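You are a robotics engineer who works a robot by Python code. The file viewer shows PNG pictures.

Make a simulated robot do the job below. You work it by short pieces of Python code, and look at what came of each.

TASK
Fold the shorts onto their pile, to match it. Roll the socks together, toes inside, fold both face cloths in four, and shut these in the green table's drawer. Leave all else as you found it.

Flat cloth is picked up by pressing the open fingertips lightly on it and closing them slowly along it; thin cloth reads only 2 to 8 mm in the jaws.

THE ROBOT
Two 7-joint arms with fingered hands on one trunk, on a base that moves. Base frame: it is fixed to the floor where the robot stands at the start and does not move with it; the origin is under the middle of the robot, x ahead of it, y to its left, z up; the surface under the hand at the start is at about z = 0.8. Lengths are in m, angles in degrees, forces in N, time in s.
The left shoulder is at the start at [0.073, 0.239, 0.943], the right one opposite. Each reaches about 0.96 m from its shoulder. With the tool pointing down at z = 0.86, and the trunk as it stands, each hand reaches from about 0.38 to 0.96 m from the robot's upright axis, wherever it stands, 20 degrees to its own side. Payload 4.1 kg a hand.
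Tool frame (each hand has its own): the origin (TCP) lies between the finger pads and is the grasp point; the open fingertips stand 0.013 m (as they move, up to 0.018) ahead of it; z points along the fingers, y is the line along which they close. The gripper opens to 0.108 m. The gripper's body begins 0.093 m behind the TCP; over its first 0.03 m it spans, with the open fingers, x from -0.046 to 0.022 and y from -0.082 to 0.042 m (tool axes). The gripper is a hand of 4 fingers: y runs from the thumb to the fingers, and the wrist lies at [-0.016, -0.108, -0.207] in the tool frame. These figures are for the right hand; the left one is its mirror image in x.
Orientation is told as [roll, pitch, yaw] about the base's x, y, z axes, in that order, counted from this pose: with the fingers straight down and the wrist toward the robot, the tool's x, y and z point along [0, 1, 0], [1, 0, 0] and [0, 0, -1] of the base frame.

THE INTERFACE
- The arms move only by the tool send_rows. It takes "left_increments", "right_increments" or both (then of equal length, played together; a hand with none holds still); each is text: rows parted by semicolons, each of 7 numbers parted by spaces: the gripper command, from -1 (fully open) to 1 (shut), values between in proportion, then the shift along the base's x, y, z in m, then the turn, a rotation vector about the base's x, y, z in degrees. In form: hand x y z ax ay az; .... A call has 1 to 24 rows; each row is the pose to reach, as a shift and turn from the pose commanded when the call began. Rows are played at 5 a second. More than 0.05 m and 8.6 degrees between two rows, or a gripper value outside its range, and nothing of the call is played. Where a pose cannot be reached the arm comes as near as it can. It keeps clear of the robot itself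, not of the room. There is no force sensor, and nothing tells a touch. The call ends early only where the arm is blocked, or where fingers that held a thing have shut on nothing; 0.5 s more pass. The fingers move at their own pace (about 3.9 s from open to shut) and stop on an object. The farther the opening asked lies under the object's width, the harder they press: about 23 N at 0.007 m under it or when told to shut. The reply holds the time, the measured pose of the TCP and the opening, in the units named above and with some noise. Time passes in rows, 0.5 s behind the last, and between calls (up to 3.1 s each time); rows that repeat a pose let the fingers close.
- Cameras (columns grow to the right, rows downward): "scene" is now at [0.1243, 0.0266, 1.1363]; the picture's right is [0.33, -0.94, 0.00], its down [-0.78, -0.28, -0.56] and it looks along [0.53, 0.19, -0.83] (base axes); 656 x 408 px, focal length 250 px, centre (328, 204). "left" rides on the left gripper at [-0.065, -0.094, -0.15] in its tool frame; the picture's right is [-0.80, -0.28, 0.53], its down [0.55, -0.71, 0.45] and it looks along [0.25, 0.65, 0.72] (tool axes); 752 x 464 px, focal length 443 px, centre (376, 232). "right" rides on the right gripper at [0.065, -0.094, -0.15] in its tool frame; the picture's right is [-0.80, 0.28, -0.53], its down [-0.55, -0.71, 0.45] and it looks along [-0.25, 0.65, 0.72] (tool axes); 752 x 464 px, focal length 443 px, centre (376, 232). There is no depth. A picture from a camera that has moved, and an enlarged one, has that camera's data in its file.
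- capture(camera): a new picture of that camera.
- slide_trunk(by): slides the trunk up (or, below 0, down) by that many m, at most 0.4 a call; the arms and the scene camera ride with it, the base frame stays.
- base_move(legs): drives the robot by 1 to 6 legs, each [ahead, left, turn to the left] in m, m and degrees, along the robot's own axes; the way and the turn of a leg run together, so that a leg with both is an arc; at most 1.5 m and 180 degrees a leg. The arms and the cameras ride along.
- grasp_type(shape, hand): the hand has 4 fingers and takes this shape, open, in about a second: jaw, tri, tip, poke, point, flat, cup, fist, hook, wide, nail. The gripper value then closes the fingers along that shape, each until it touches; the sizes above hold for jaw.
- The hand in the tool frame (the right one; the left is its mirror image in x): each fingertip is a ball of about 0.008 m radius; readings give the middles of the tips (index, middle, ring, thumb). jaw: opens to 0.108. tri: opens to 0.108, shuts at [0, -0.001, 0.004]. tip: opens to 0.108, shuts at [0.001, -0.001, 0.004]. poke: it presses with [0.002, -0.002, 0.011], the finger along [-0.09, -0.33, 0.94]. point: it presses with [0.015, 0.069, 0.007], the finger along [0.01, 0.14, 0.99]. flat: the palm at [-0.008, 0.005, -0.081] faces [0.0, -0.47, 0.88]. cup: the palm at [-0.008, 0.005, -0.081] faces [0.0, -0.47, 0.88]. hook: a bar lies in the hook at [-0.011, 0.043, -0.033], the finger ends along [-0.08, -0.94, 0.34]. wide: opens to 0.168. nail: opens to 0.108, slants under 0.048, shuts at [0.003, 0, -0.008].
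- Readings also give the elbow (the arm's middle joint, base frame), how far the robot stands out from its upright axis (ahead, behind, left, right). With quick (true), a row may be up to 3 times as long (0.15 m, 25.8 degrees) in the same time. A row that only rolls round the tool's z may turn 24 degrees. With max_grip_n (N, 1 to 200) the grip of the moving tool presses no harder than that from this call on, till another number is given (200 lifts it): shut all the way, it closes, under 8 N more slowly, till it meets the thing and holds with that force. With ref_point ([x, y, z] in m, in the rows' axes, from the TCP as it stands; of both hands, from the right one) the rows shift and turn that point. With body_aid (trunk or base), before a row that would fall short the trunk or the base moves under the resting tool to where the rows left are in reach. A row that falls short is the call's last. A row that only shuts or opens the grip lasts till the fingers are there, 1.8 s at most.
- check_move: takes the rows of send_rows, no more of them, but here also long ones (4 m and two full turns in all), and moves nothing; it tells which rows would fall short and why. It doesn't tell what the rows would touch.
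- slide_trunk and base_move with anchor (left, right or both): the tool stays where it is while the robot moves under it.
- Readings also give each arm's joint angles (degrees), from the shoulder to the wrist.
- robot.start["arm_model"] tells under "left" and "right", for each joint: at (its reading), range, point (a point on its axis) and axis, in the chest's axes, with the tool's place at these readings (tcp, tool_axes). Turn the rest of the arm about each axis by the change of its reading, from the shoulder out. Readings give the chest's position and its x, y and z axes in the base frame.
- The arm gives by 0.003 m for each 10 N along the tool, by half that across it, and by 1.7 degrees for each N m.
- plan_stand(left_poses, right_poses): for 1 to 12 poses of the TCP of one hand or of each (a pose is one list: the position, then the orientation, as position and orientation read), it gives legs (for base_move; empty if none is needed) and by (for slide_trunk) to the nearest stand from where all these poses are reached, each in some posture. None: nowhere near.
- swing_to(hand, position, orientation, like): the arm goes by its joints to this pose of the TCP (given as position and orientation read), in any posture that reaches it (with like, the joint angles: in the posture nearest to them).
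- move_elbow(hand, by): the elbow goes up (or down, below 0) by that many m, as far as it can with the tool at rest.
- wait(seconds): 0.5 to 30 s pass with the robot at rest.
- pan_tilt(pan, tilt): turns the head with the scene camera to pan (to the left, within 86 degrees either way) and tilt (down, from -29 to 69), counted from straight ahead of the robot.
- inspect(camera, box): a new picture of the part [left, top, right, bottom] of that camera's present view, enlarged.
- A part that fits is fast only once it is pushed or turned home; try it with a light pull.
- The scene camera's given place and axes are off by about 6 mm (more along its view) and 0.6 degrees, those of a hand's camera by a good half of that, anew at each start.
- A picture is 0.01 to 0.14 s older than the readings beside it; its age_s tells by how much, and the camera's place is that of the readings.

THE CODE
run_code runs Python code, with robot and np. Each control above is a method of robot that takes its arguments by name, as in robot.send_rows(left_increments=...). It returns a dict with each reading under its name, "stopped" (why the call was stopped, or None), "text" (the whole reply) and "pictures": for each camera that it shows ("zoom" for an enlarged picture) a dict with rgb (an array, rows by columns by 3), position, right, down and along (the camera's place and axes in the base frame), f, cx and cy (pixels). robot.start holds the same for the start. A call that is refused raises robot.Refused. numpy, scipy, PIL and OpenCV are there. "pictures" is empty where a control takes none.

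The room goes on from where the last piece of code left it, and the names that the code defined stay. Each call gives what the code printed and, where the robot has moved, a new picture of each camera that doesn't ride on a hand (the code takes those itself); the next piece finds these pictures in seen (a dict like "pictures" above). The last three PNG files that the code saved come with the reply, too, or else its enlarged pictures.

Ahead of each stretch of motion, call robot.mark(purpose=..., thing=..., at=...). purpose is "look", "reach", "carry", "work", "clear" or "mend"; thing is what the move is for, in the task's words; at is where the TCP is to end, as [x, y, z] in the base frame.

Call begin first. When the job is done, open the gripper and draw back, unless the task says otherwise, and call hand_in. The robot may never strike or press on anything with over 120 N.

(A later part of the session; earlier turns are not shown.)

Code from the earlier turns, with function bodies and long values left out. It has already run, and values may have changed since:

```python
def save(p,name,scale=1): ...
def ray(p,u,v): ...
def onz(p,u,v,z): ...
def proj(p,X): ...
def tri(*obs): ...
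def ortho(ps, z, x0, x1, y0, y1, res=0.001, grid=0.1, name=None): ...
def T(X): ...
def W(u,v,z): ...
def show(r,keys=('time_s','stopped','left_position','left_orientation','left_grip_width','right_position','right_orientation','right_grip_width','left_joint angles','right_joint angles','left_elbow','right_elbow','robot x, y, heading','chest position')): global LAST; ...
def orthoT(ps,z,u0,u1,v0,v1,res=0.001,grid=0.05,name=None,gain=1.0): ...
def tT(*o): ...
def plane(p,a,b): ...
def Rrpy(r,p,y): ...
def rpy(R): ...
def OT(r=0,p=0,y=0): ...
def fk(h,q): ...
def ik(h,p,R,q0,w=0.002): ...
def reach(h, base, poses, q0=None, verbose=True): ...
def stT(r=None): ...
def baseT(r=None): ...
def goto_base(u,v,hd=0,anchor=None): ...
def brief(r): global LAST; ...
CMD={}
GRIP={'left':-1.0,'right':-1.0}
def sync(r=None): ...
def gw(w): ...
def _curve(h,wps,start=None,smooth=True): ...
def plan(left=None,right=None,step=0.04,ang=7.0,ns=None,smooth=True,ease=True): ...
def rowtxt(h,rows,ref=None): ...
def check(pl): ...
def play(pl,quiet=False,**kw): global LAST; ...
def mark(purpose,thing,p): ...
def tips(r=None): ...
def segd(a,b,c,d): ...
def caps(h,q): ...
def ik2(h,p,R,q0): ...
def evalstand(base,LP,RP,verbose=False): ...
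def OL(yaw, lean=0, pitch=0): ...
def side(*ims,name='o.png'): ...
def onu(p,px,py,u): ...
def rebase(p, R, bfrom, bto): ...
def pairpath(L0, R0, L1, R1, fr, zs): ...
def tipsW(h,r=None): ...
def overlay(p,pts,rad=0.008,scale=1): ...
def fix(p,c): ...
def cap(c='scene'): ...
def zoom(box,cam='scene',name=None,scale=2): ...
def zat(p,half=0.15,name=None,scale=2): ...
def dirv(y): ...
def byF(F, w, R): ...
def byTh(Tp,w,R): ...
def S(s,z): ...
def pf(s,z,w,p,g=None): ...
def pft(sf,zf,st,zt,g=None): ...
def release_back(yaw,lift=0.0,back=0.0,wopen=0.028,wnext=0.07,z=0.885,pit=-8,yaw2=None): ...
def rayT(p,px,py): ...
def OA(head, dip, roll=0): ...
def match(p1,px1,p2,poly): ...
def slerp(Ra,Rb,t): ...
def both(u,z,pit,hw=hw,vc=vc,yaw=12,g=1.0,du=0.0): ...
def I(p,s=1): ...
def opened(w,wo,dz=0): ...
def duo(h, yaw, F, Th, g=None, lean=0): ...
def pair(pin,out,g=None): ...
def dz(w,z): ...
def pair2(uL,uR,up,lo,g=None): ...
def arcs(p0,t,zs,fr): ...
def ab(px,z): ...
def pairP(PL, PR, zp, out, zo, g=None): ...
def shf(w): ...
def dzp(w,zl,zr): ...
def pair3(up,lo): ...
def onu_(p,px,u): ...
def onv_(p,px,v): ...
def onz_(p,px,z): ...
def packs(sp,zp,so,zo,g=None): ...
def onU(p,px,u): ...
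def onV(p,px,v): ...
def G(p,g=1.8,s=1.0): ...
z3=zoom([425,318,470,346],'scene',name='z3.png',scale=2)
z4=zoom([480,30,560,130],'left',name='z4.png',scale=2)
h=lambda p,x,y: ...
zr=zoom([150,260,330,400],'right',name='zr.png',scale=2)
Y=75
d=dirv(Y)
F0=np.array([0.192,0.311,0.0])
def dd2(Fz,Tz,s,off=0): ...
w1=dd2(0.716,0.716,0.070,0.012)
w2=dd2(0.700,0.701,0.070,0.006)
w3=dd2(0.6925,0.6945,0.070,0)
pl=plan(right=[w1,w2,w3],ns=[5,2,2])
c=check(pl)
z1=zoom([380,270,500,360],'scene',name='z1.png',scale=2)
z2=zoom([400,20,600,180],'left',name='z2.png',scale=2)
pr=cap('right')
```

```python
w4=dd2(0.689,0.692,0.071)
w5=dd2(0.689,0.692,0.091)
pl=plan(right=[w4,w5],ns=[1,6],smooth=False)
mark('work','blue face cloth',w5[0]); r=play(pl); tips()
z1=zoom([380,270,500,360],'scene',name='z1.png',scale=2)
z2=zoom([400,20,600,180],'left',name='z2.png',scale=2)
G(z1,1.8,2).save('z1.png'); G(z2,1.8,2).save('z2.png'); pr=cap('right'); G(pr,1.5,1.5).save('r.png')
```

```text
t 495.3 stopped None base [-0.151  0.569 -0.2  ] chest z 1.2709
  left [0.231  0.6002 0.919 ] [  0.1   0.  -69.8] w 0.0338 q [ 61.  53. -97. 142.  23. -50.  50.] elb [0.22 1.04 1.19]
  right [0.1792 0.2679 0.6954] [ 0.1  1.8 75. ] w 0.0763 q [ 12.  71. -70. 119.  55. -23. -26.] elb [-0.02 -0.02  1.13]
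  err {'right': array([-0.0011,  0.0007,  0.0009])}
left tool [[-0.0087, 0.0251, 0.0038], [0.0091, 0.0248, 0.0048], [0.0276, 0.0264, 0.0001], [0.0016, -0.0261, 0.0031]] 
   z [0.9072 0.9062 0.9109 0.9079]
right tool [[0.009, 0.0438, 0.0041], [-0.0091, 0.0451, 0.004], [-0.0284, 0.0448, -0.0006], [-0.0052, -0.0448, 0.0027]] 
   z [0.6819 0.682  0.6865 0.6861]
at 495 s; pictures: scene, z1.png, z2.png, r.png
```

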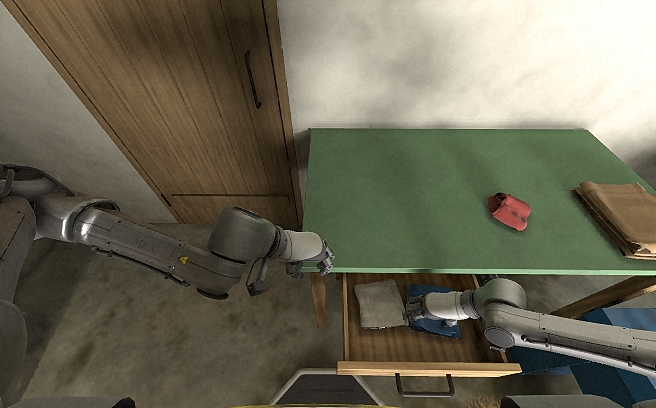

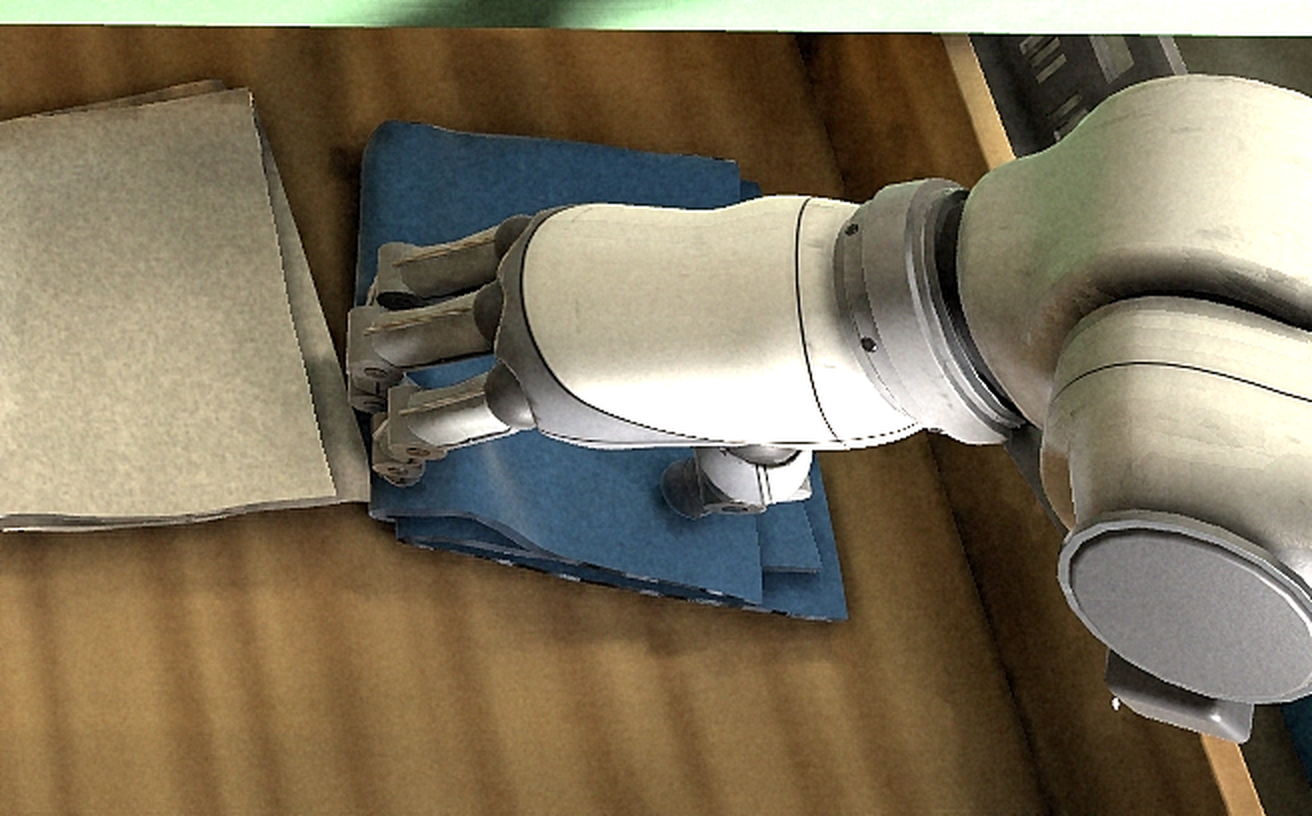

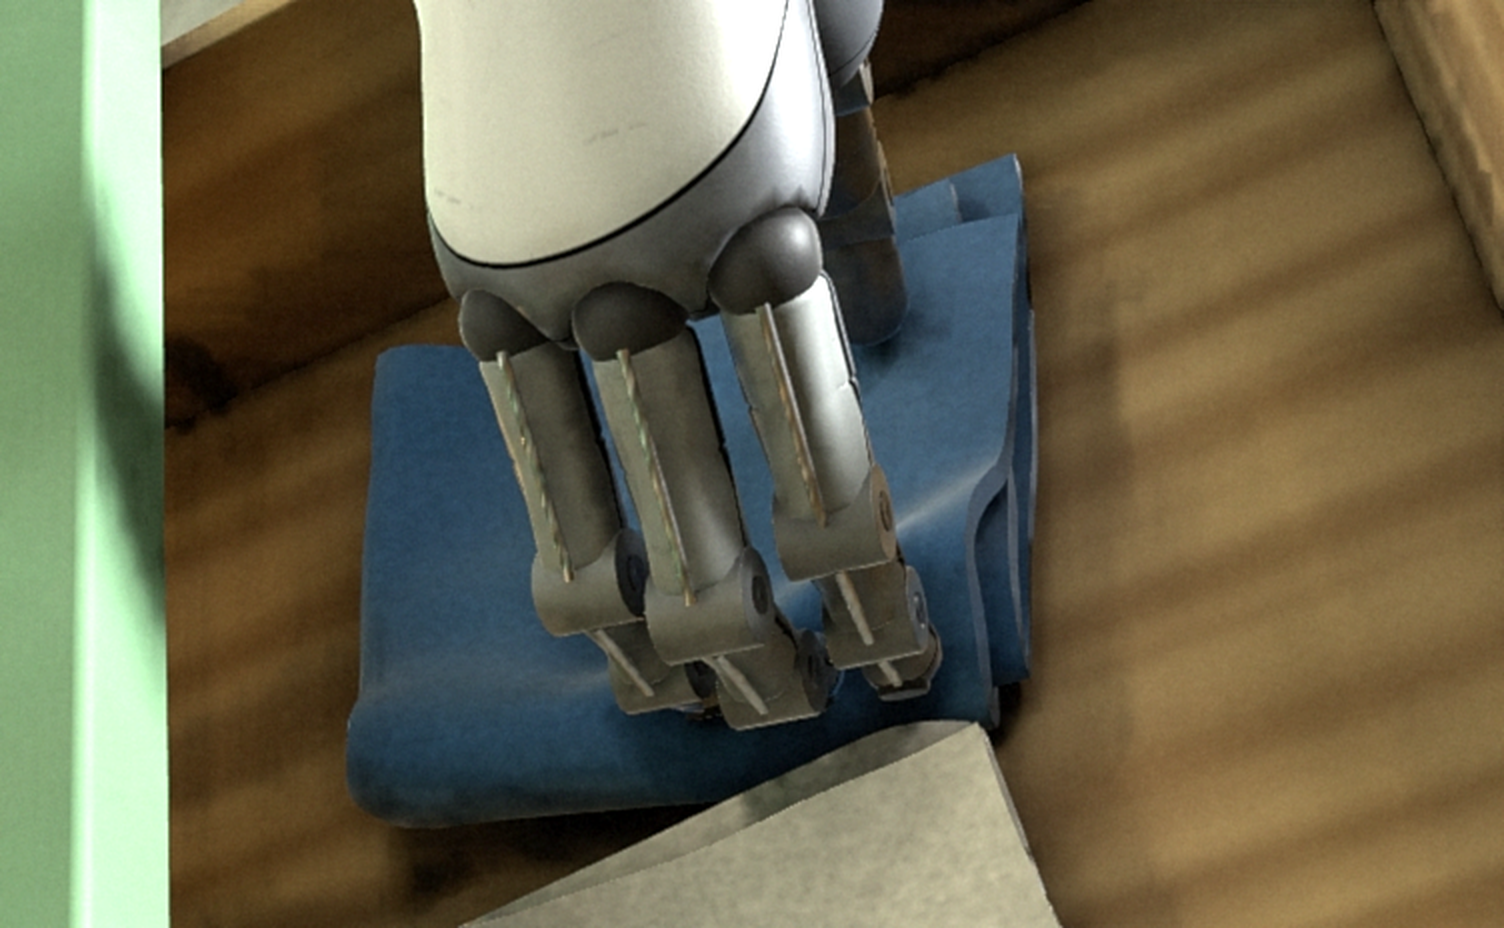

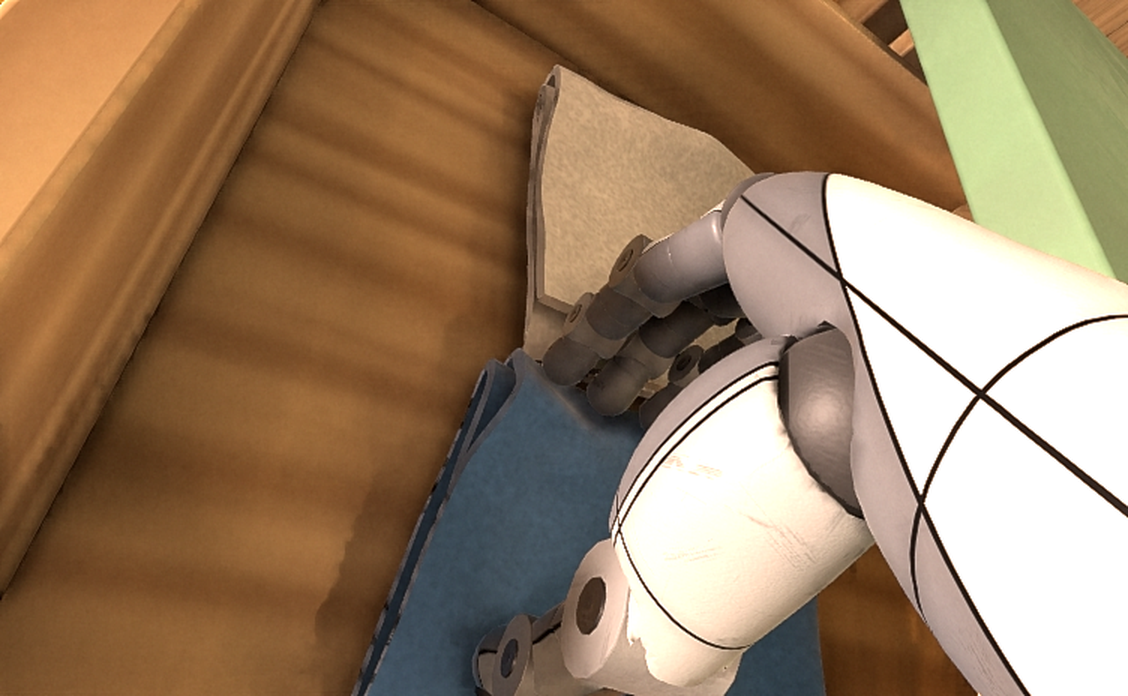

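```python
w4=dd2(0.6875,0.6872,0.092)
w5=dd2(0.6875,0.6872,0.107)
pl=plan(right=[w4,w5],ns=[1,5],smooth=False)
mark('work','blue face cloth',w5[0]); r=play(pl); tips()
z1=zoom([380,270,500,360],'scene',name='z1.png',scale=2)
z2=zoom([400,20,600,180],'left',name='z2.png',scale=2)
G(z1,1.8,2).save('z1.png'); G(z2,1.8,2).save('z2.png'); pr=cap('right'); G(pr,1.5,1.5).save('r.png')
```

```text
t 496.9 stopped None base [-0.151  0.569 -0.2  ] chest z 1.2709
  left [0.2311 0.6003 0.9189] [  0.1   0.  -69.8] w 0.0338 q [ 61.  53. -97. 142.  23. -50.  50.] elb [0.22 1.04 1.19]
  right [0.1773 0.2595 0.6924] [ 0.  -0.4 75.1] w 0.0945 q [ 13.  73. -72. 118.  61. -18. -31.] elb [-0.01 -0.02  1.14]
  err {'right': array([-0.0008,  0.0002,  0.0011])}
left tool [[-0.0087, 0.0251, 0.0038], [0.0091, 0.0248, 0.0048], [0.0276, 0.0264, 0.0001], [0.0016, -0.0261, 0.0031]] 
   z [0.9071 0.9061 0.9108 0.9078]
right tool [[0.0087, 0.0529, 0.0051], [-0.0095, 0.0536, 0.0047], [-0.0281, 0.0534, 0.0004], [-0.0071, -0.0556, 0.0026]] 
   z [0.6797 0.6801 0.6844 0.6814]
at 497 s; pictures: scene, z1.png, z2.png, r.png
```

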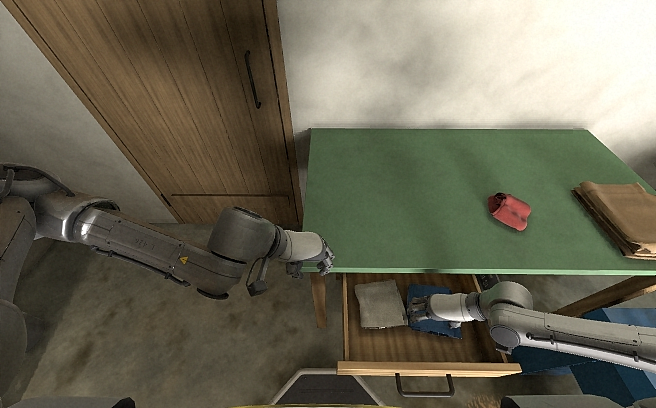

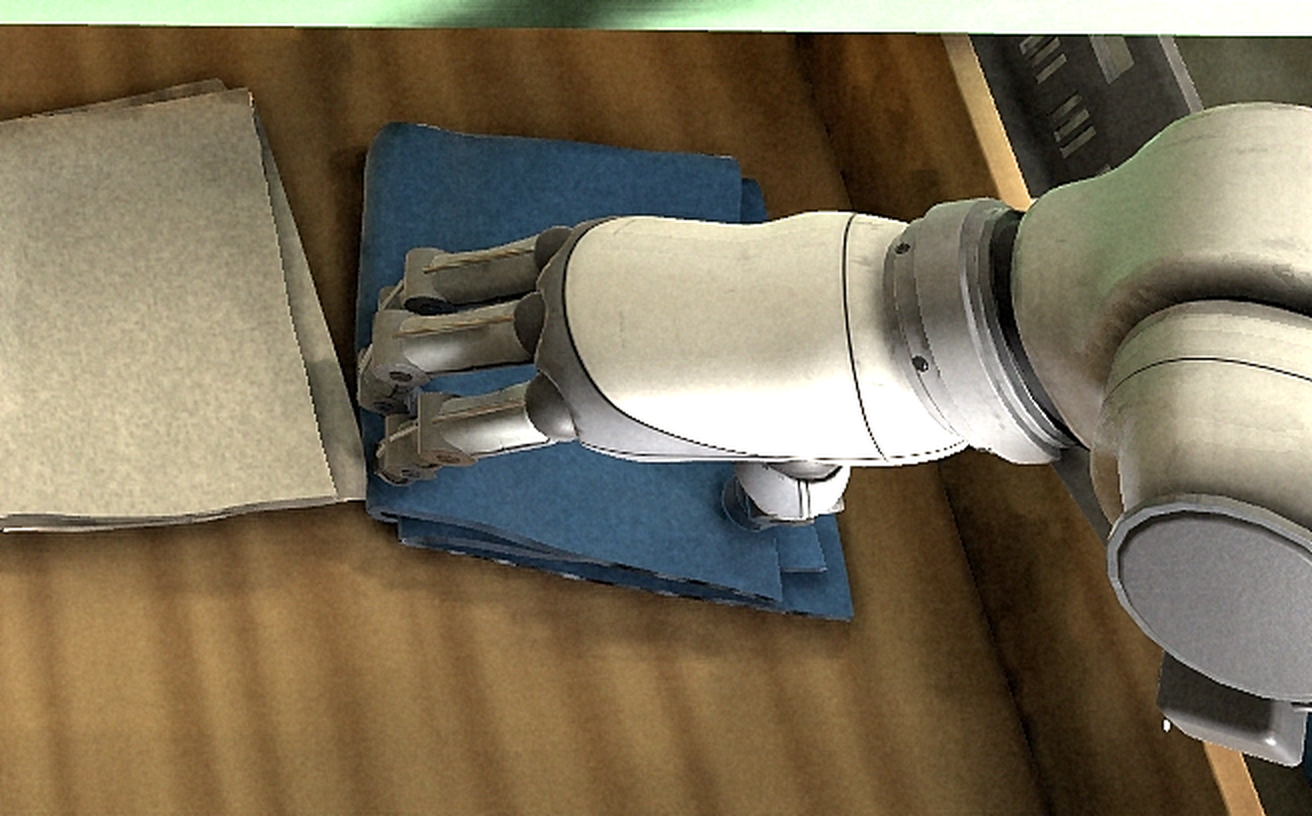

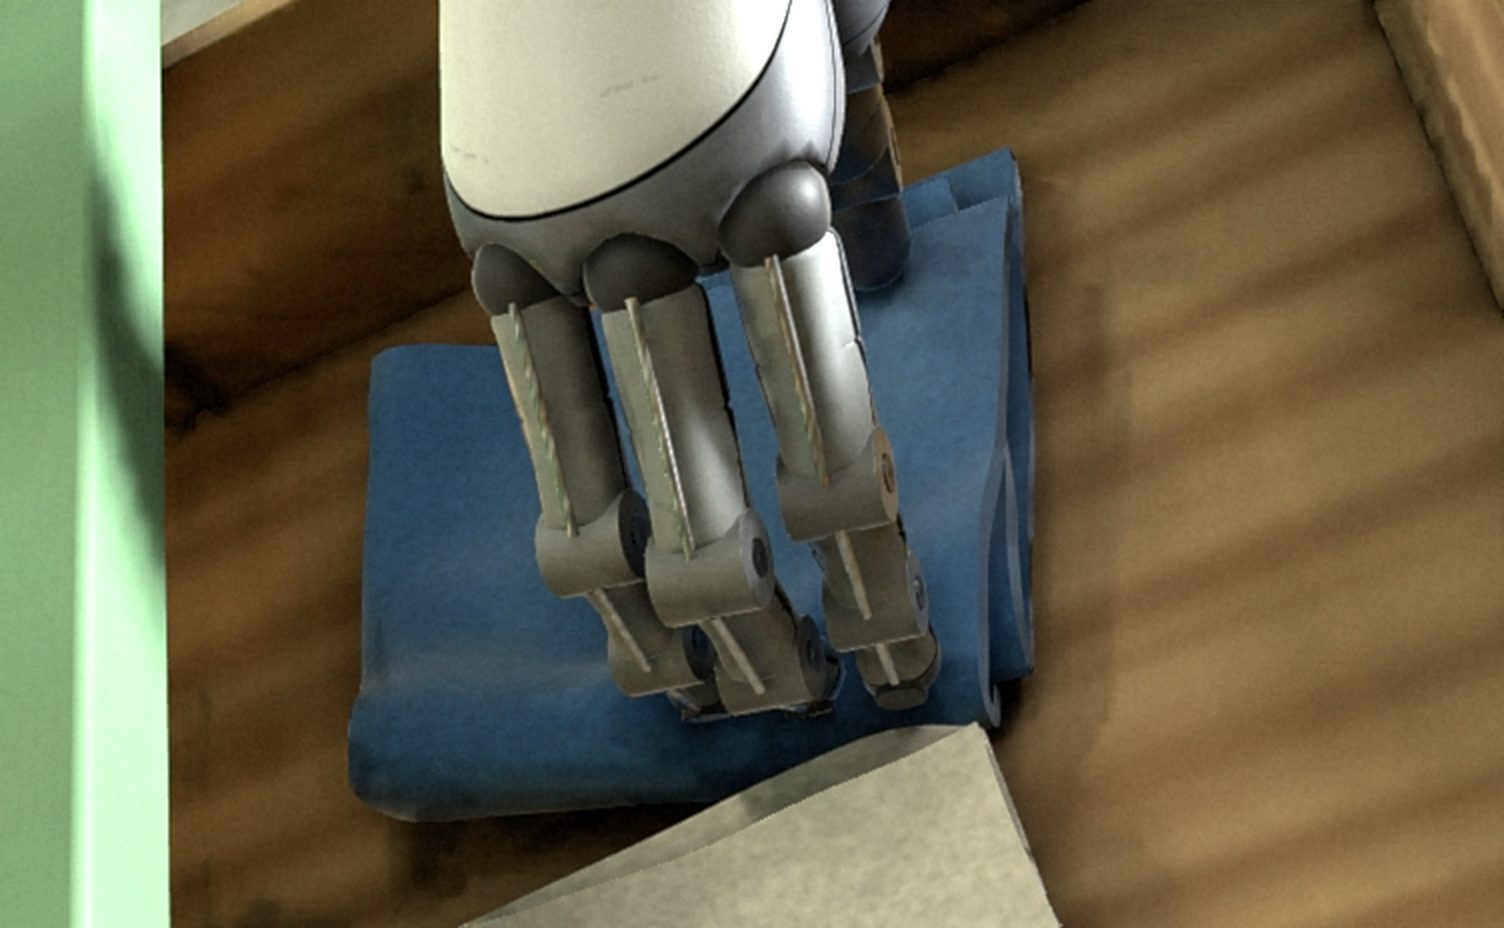

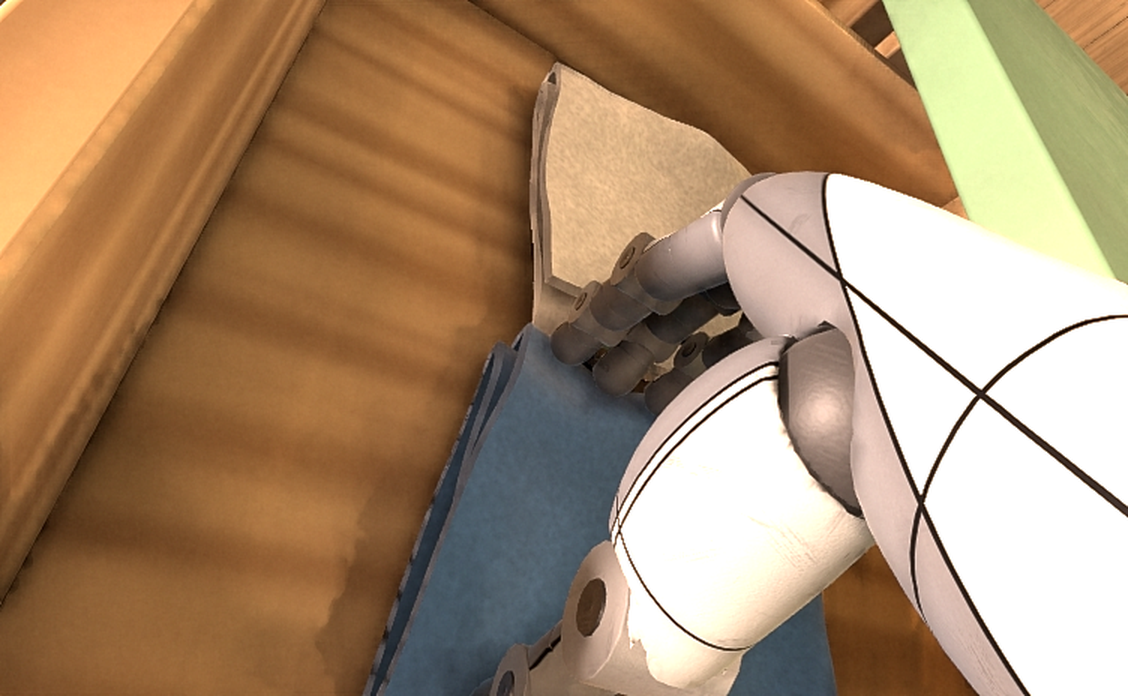

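```python
z5=zoom([470,175,550,240],'scene',name='z5.png',scale=2); G(z5,1.3,2).save('z5.png')
z6=zoom([200,0,340,70],'left',name='z6.png',scale=2); G(z6,1.6,2).save('z6.png')
orthoT(z5,0.825,0.38,0.60,-0.15,0.08,0.0003,0.02,'o.png')
for n,xy,z in (('rear-left',(440,510),0.812),('rear-right',(775,698),0.812),('right bump1',(870,620),0.82),('right bump2',(918,430),0.83),('left low',(378,305),0.803),('top of open end',(535,220),0.845),('cuff',(682,250),0.803)):
    print(n,onz_(z5,xy,z))
```

```text
rear-left [0.4804 0.0178 0.812 ]
rear-right [ 0.4212 -0.0411  0.812 ]
right bump1 [ 0.4394 -0.0694  0.82  ]
right bump2 [ 0.4928 -0.1033  0.83  ]
left low [ 0.5595 -0.0031  0.803 ]
top of open end [ 0.5535 -0.0223  0.845 ]
cuff [ 0.5802 -0.0985  0.803 ]
at 497 s; pictures: z5.png, z6.png, o.png
```

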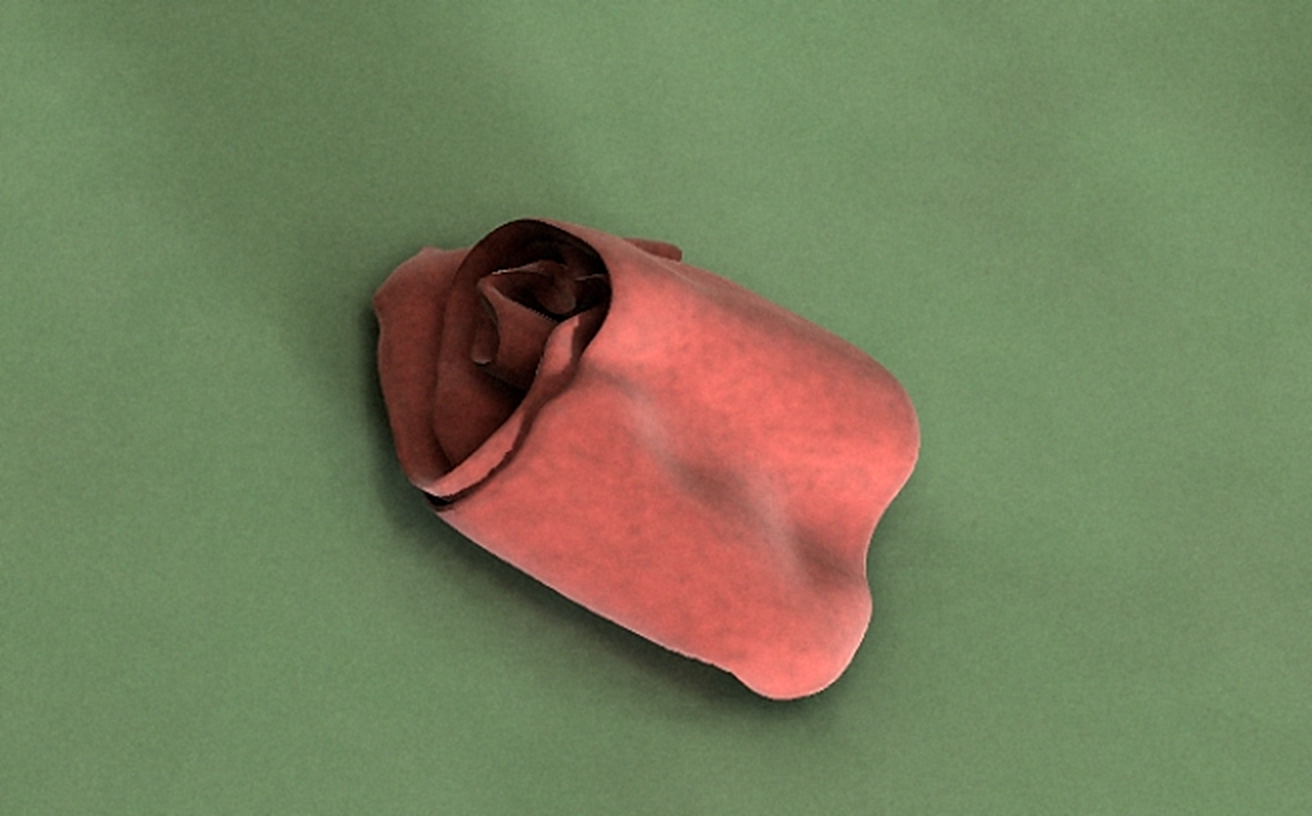

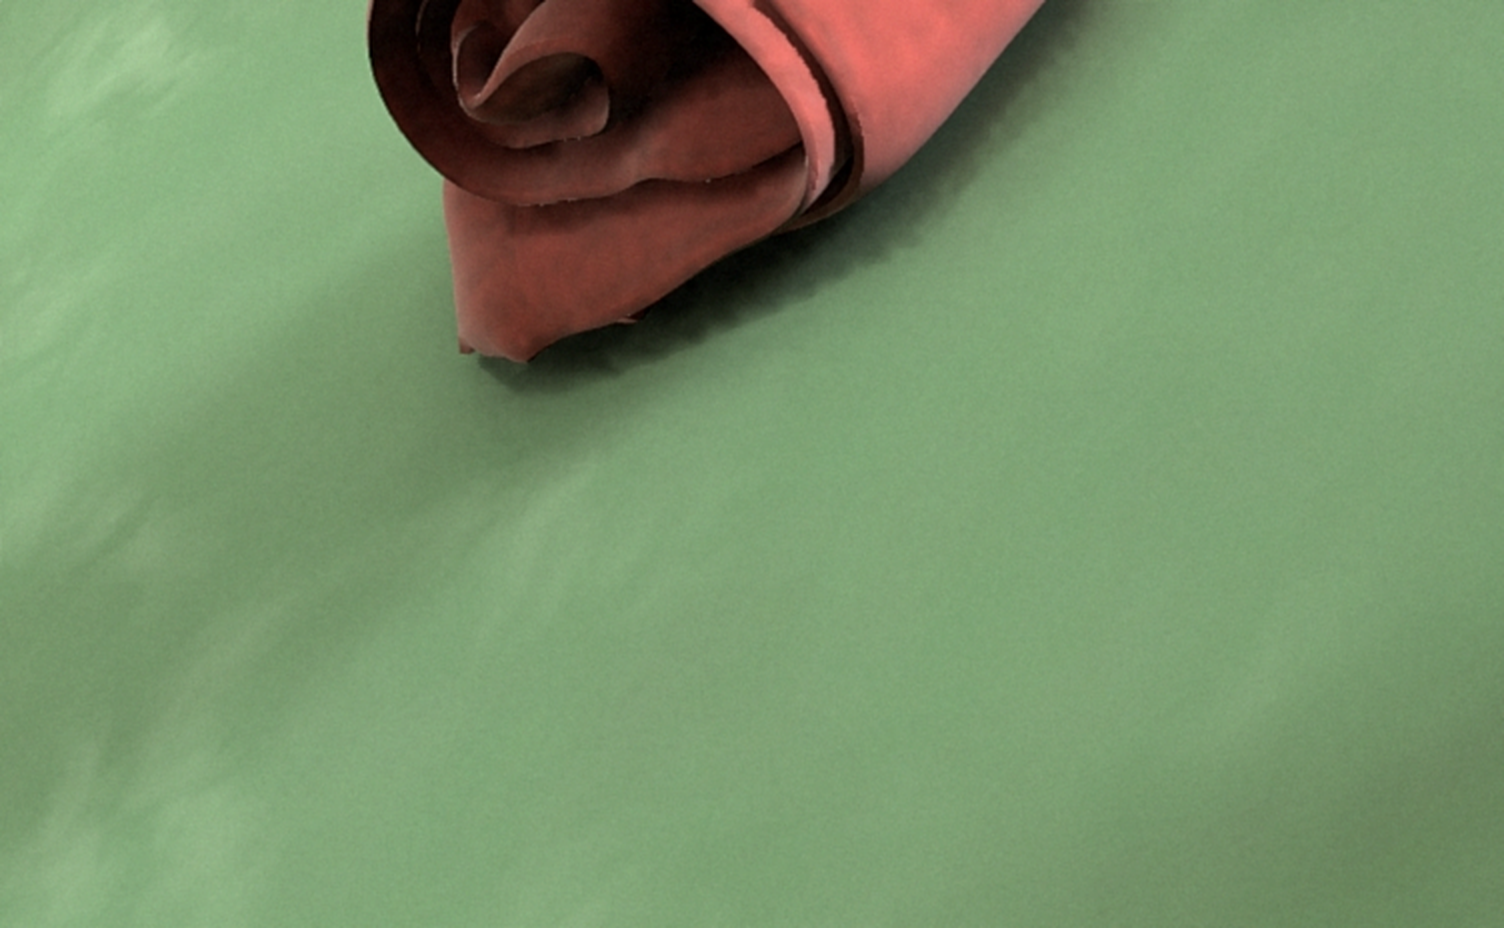

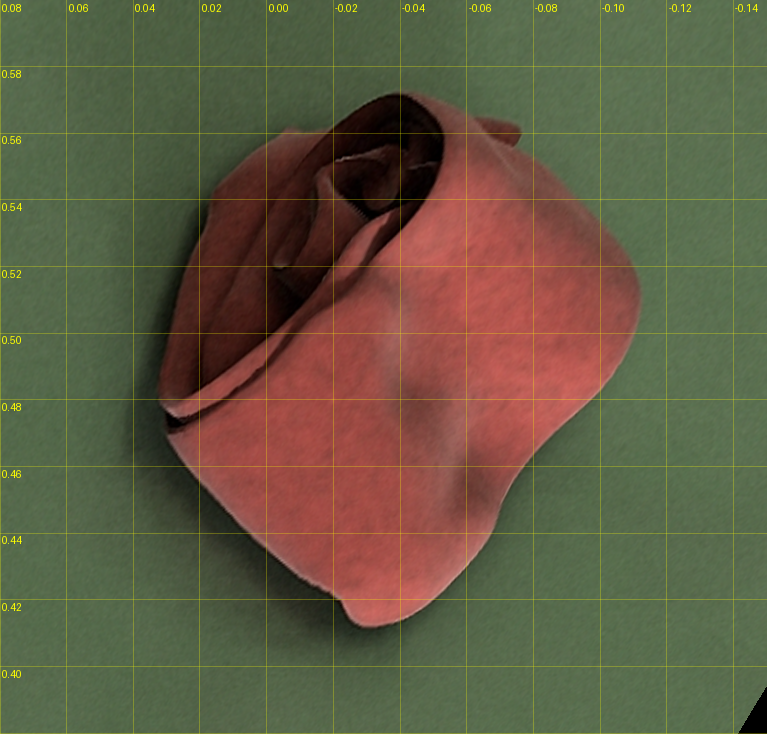

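```python
print('cuff a',tT(h(z5,428,247),h(z6,463,352)))
print('cuff b',tT(h(z5,375,300),h(z6,527,361)))
print('inner tip',tT(h(z5,480,362),h(z6,605,130)))
print('inner tip2',tT(h(z5,480,285),h(z6,470,106)))
print('rear',tT(h(z5,432,495),h(z6,812,208)))
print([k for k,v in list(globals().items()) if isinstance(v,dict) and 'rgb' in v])
print(T(z5['position']))
```

```text
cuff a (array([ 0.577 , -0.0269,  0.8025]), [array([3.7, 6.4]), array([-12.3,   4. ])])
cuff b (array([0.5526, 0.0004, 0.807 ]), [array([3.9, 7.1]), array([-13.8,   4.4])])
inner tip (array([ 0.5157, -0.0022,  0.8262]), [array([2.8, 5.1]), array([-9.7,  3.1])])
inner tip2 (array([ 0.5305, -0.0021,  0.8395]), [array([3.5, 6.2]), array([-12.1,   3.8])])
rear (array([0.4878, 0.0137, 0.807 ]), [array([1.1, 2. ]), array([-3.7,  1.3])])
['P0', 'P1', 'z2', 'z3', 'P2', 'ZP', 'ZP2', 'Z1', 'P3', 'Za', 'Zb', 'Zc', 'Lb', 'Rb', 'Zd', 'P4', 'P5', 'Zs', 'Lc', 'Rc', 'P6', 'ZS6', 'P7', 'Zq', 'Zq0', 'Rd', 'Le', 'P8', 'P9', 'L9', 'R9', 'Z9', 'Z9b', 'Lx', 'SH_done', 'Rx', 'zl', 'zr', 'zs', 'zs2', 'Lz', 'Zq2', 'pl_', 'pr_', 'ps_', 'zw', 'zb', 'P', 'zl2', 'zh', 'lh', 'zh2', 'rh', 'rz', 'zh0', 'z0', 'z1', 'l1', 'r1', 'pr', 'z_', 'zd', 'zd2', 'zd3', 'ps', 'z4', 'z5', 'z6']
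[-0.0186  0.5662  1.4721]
at 497 s; pictures: none, as the robot has not moved
```

```python
from PIL import Image, ImageDraw
X=W(0.51,-0.04,0.82); ims=[]
for k,v in list(globals().items()):
    if isinstance(v,dict) and 'rgb' in v:
        try:
            c=proj(v,X); Hh,Ww=np.asarray(v['rgb']).shape[:2]; dep=(X-v['position'])@v['along']
            if dep>0 and 0<c[0]<Ww and 0<c[1]<Hh:
                rad=v['f']*0.13/dep
                im=Image.fromarray(np.asarray(v['rgb']).astype(np.uint8)).crop((int(c[0]-rad),int(c[1]-rad),int(c[0]+rad),int(c[1]+rad))).resize((260,260))
                ImageDraw.Draw(im).text((3,3),k+' '+str(np.round(T(v['position']),2)),fill=(255,255,0)); ims.append(im)
        except Exception as e: pass
n=len(ims); cols=6; sheet=Image.new('RGB',(260*cols,260*((n+cols-1)//cols)))
for i,im in enumerate(ims): sheet.paste(im,(260*(i%cols),260*(i//cols)))
sheet.save('sheet.png')
```

```text
at 497 s; pictures: sheet.png
```

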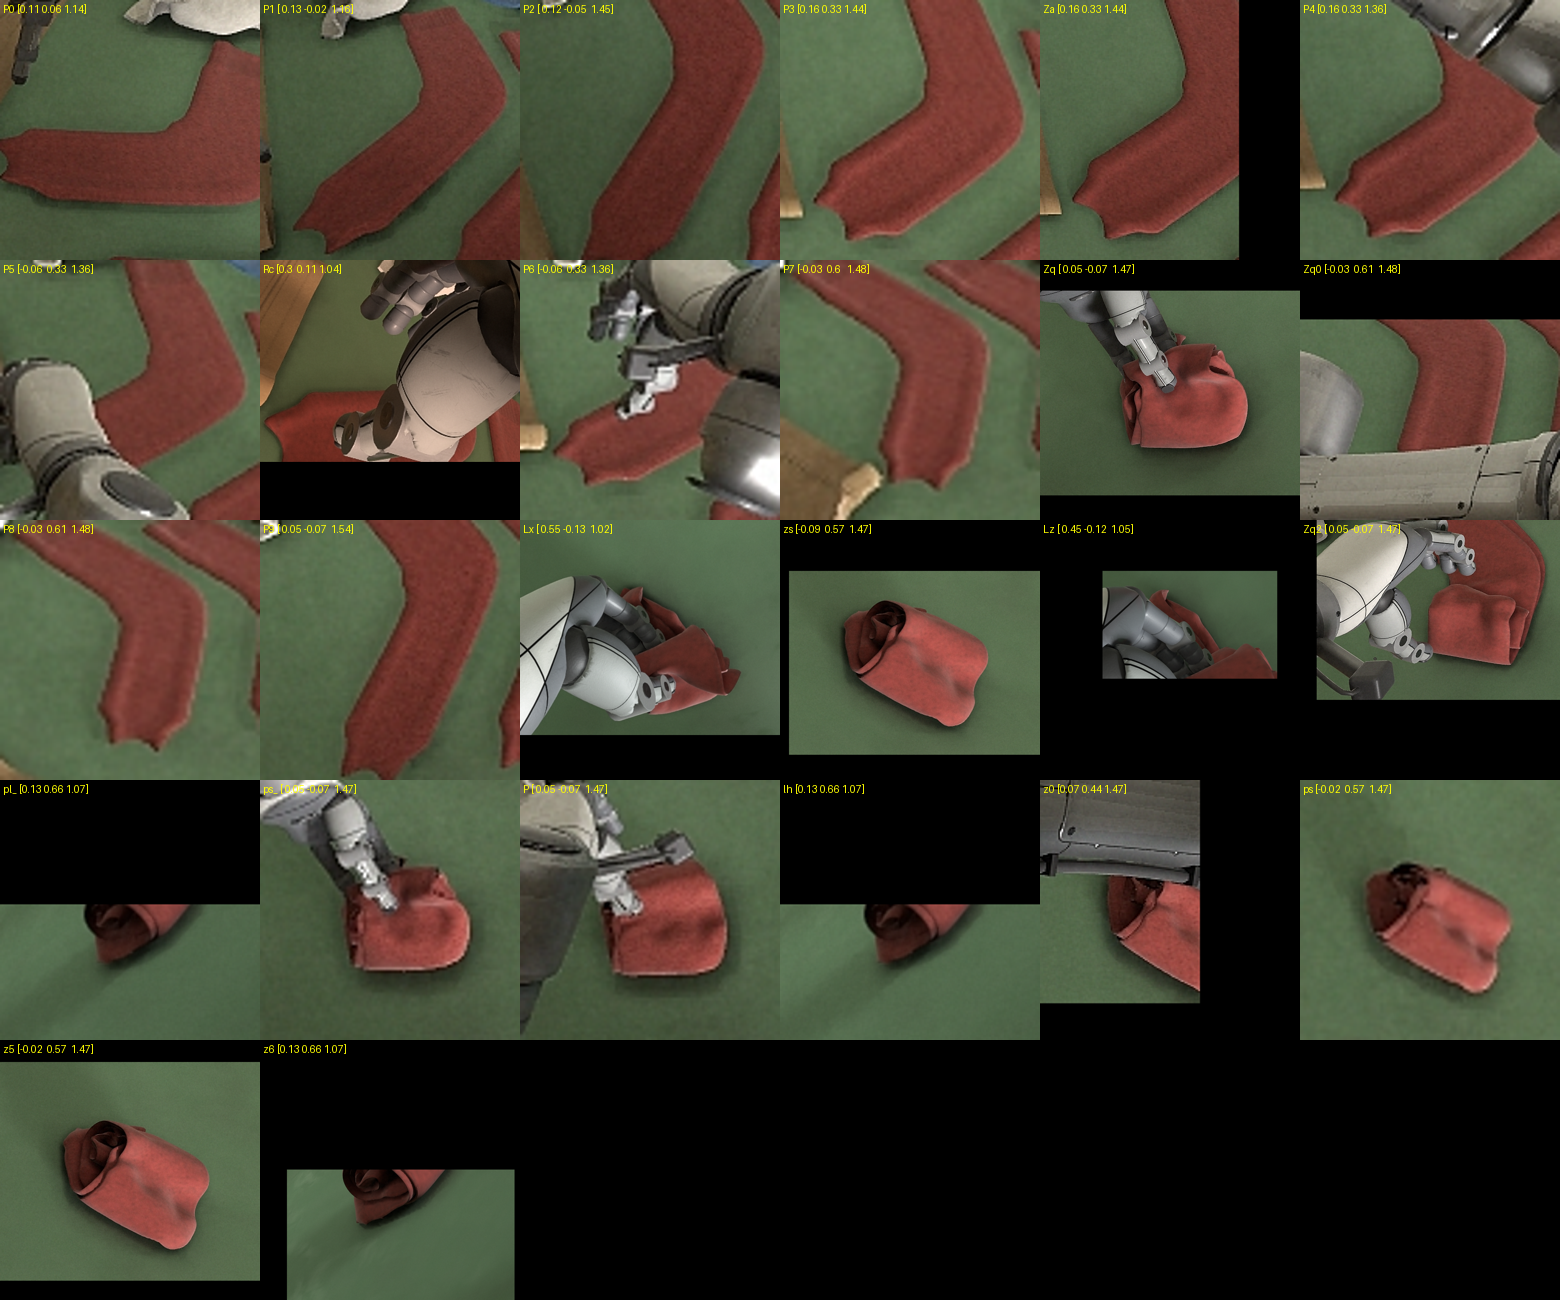

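```python
p0=CMD['right'][0]
e=dirv(-40)
Cg=np.array([0.502,-0.047,0])
way=[(p0+[0,0,0.035],OL(75),GRIP['right']),
     (np.array([0.20,0.245,0.84]),OL(50),-1),
     (np.array([0.34,0.12,0.925]),OL(5),-1),
     (Cg+[0,0,0.905],OL(-38),-1)]
pl=plan(right=way,ns=[2,0,0,0],step=0.045,ang=8)
c=check(pl); print(c['text'][:200])
pl2=plan(right=way+[(Cg+[0,0,0.813],OL(-38),-1)],step=0.045,ang=8); print(len(pl2['right']), check(pl2)['text'][:300])
for yw,pt in ((90,0),(60,0),(0,20),(0,0),(-38,0)):
    for v in (0.40,0.30):
        try: print(yw,pt,v,reach('right',(-0.151,0.569,-0.2,1.27),[(np.array([0.115,v,0.70]),OL(yw,0,pt))],None))
        except Exception as ex: print('err',ex); break
```

```text
check (17 rows): every row is in reach
right fingertips at the last pose, as now bent (base frame): [[0.51, -0.215, 0.901], [0.496, -0.226, 0.902], [0.481, -0.237, 0.906], [0.432, -0.137, 0.903]]
every row is in reach
right fingertips at the last pose, as now bent (base frame): [[0.51, -0.215, 0.901], [0.496, -0.226, 0.902], [0.481, -0.237, 0.906], [0.432, -0.137, 0.903]]
check (21 rows): every row is in reach
right fingertips at the last pose, as now bent (base frame): [[0.51, -0.215, 0.808], [0.496, -0.226, 0.809], [0.481, -0.237, 0.813], [0.432, -0.137, 0.81]]
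21 every row is in reach
right fingertips at the last pose, as now bent (base frame): [[0.51, -0.215, 0.808], [0.496, -0.226, 0.809], [0.481, -0.237, 0.813], [0.432, -0.137, 0.81]]
right [0.12 0.4  0.7 ] [ 0.  0. 90.] err 0.000 0.0 [  9.  58. -73. 127.  39. -37. -23.] elbow [-0.02  0.02  1.05]
90 0 0.4 [  9.1736  58.4865 -73.329  126.8892  38.6835 -37.2232 -23.3083]
right [0.12 0.3  0.7 ] [ 0.  0. 90.] err 0.000 0.0 [ 13.  72. -78. 125.  55. -24. -38.] elbow [-0.01 -0.02  1.13]
90 0 0.3 [ 13.0802  72.0999 -77.6319 125.1002  55.1457 -24.0015 -37.6409]
right [0.12 0.4  0.7 ] [ 0.  0. 60.] err 0.000 0.0 [-15.  47. -53. 127.  16. -43.  -3.] elbow [-0.16  0.07  1.  ]
60 0 0.4 [-15.2557  47.1807 -52.5591 127.1722  16.0306 -42.7239  -3.2895]
right [0.12 0.3  0.7 ] [ 0.  0. 60.] err 0.000 0.0 [-18.  61. -48. 126.  29. -30. -10.] elbow [-0.15  0.01  1.07]
60 0 0.3 [-17.5762  61.1677 -47.5904 125.6019  29.3306 -29.647   -9.5359]
right [0.12 0.4  0.7 ] [ 0. 20.  0.] err 0.000 0.0 [-19.  26. -48. 125.  -9. -82.  48.] elbow [-0.19  0.19  0.93]
0 20 0.4 [-18.7969  26.1927 -47.6298 125.0383  -8.7389 -81.7959  47.8542]
right [0.12 0.3  0.7 ] [ 0. 20.  0.] err 0.000 0.0 [-22.  40. -39. 127.   2. -73.  47.] elbow [-0.2   0.11  0.98]
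0 20 0.3 [-21.9748  39.5564 -39.2843 127.3407   2.0266 -72.6107  46.8476]
right [0.12 0.4  0.7 ] [0. 0. 0.] err 0.000 0.0 [-45.  -3. -27. 122. -23. -46.  12.] elbow [-0.32  0.39  0.97]
0 0 0.4 [-44.7437  -3.2921 -27.185  121.6617 -22.983  -45.8669  11.5503]
right [0.12 0.3  0.7 ] [0. 0. 0.] err 0.001 0.8 [  33.   61. -105.  132.  161.   76.  -68.] elbow [0.09 0.02 1.11]
0 0 0.3 [  33.2523   61.3054 -105.4165  131.6818  161.       76.142   -67.6042]
right [0.12 0.4  0.7 ] [  0.   0. -38.] err 0.000 0.0 [ -30.   15.  -32.  130.  145.   80. -115.] elbow [-0.26  0.26  0.93]
-38 0 0.4 [ -30.1613   15.2168  -32.0049  129.7932  145.0923   80.2963 -115.1347]
right [0.12 0.3  0.7 ] [  0.   0. -38.] err 0.000 0.0 [-23.  39. -33. 131. 161.  83. -99.] elbow [-0.2   0.11  0.98]
-38 0 0.3 [-22.7864  38.9187 -33.2042 131.0951 161.      82.534  -98.865 ]
at 497 s; pictures: scene
```

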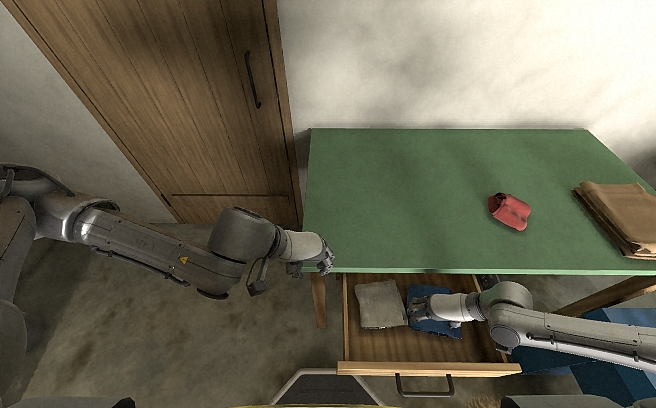

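```python
mark('reach','socks',way[-1][0]); r=play(pl)
pr=cap('right'); G(pr,1.3,2).save('r.png')
z1=zoom([345,265,485,352],'scene',name='z1.png',scale=2); G(z1,1.8,2).save('z1.png')
orthoT(pr,0.805,0.38,0.64,-0.17,0.09,0.0003,0.02,'o.png',gain=1.4)
```

```text
t 500.8 stopped None base [-0.151  0.569 -0.2  ] chest z 1.2709
  left [0.2319 0.6001 0.9186] [  0.1   0.  -69.8] w 0.0338 q [ 61.  53. -97. 142.  23. -50.  51.] elb [0.22 1.04 1.19]
  right [ 0.5017 -0.0468  0.9055] [  0.    0.5 -38.1] w 0.1057 q [ 24.  63. -27.  86.  35. -65.  61.] elb [0.06 0.01 1.12]
  err {'right': array([-0.0003,  0.0002,  0.0005])}
at 501 s; pictures: scene, r.png, z1.png, o.png
```

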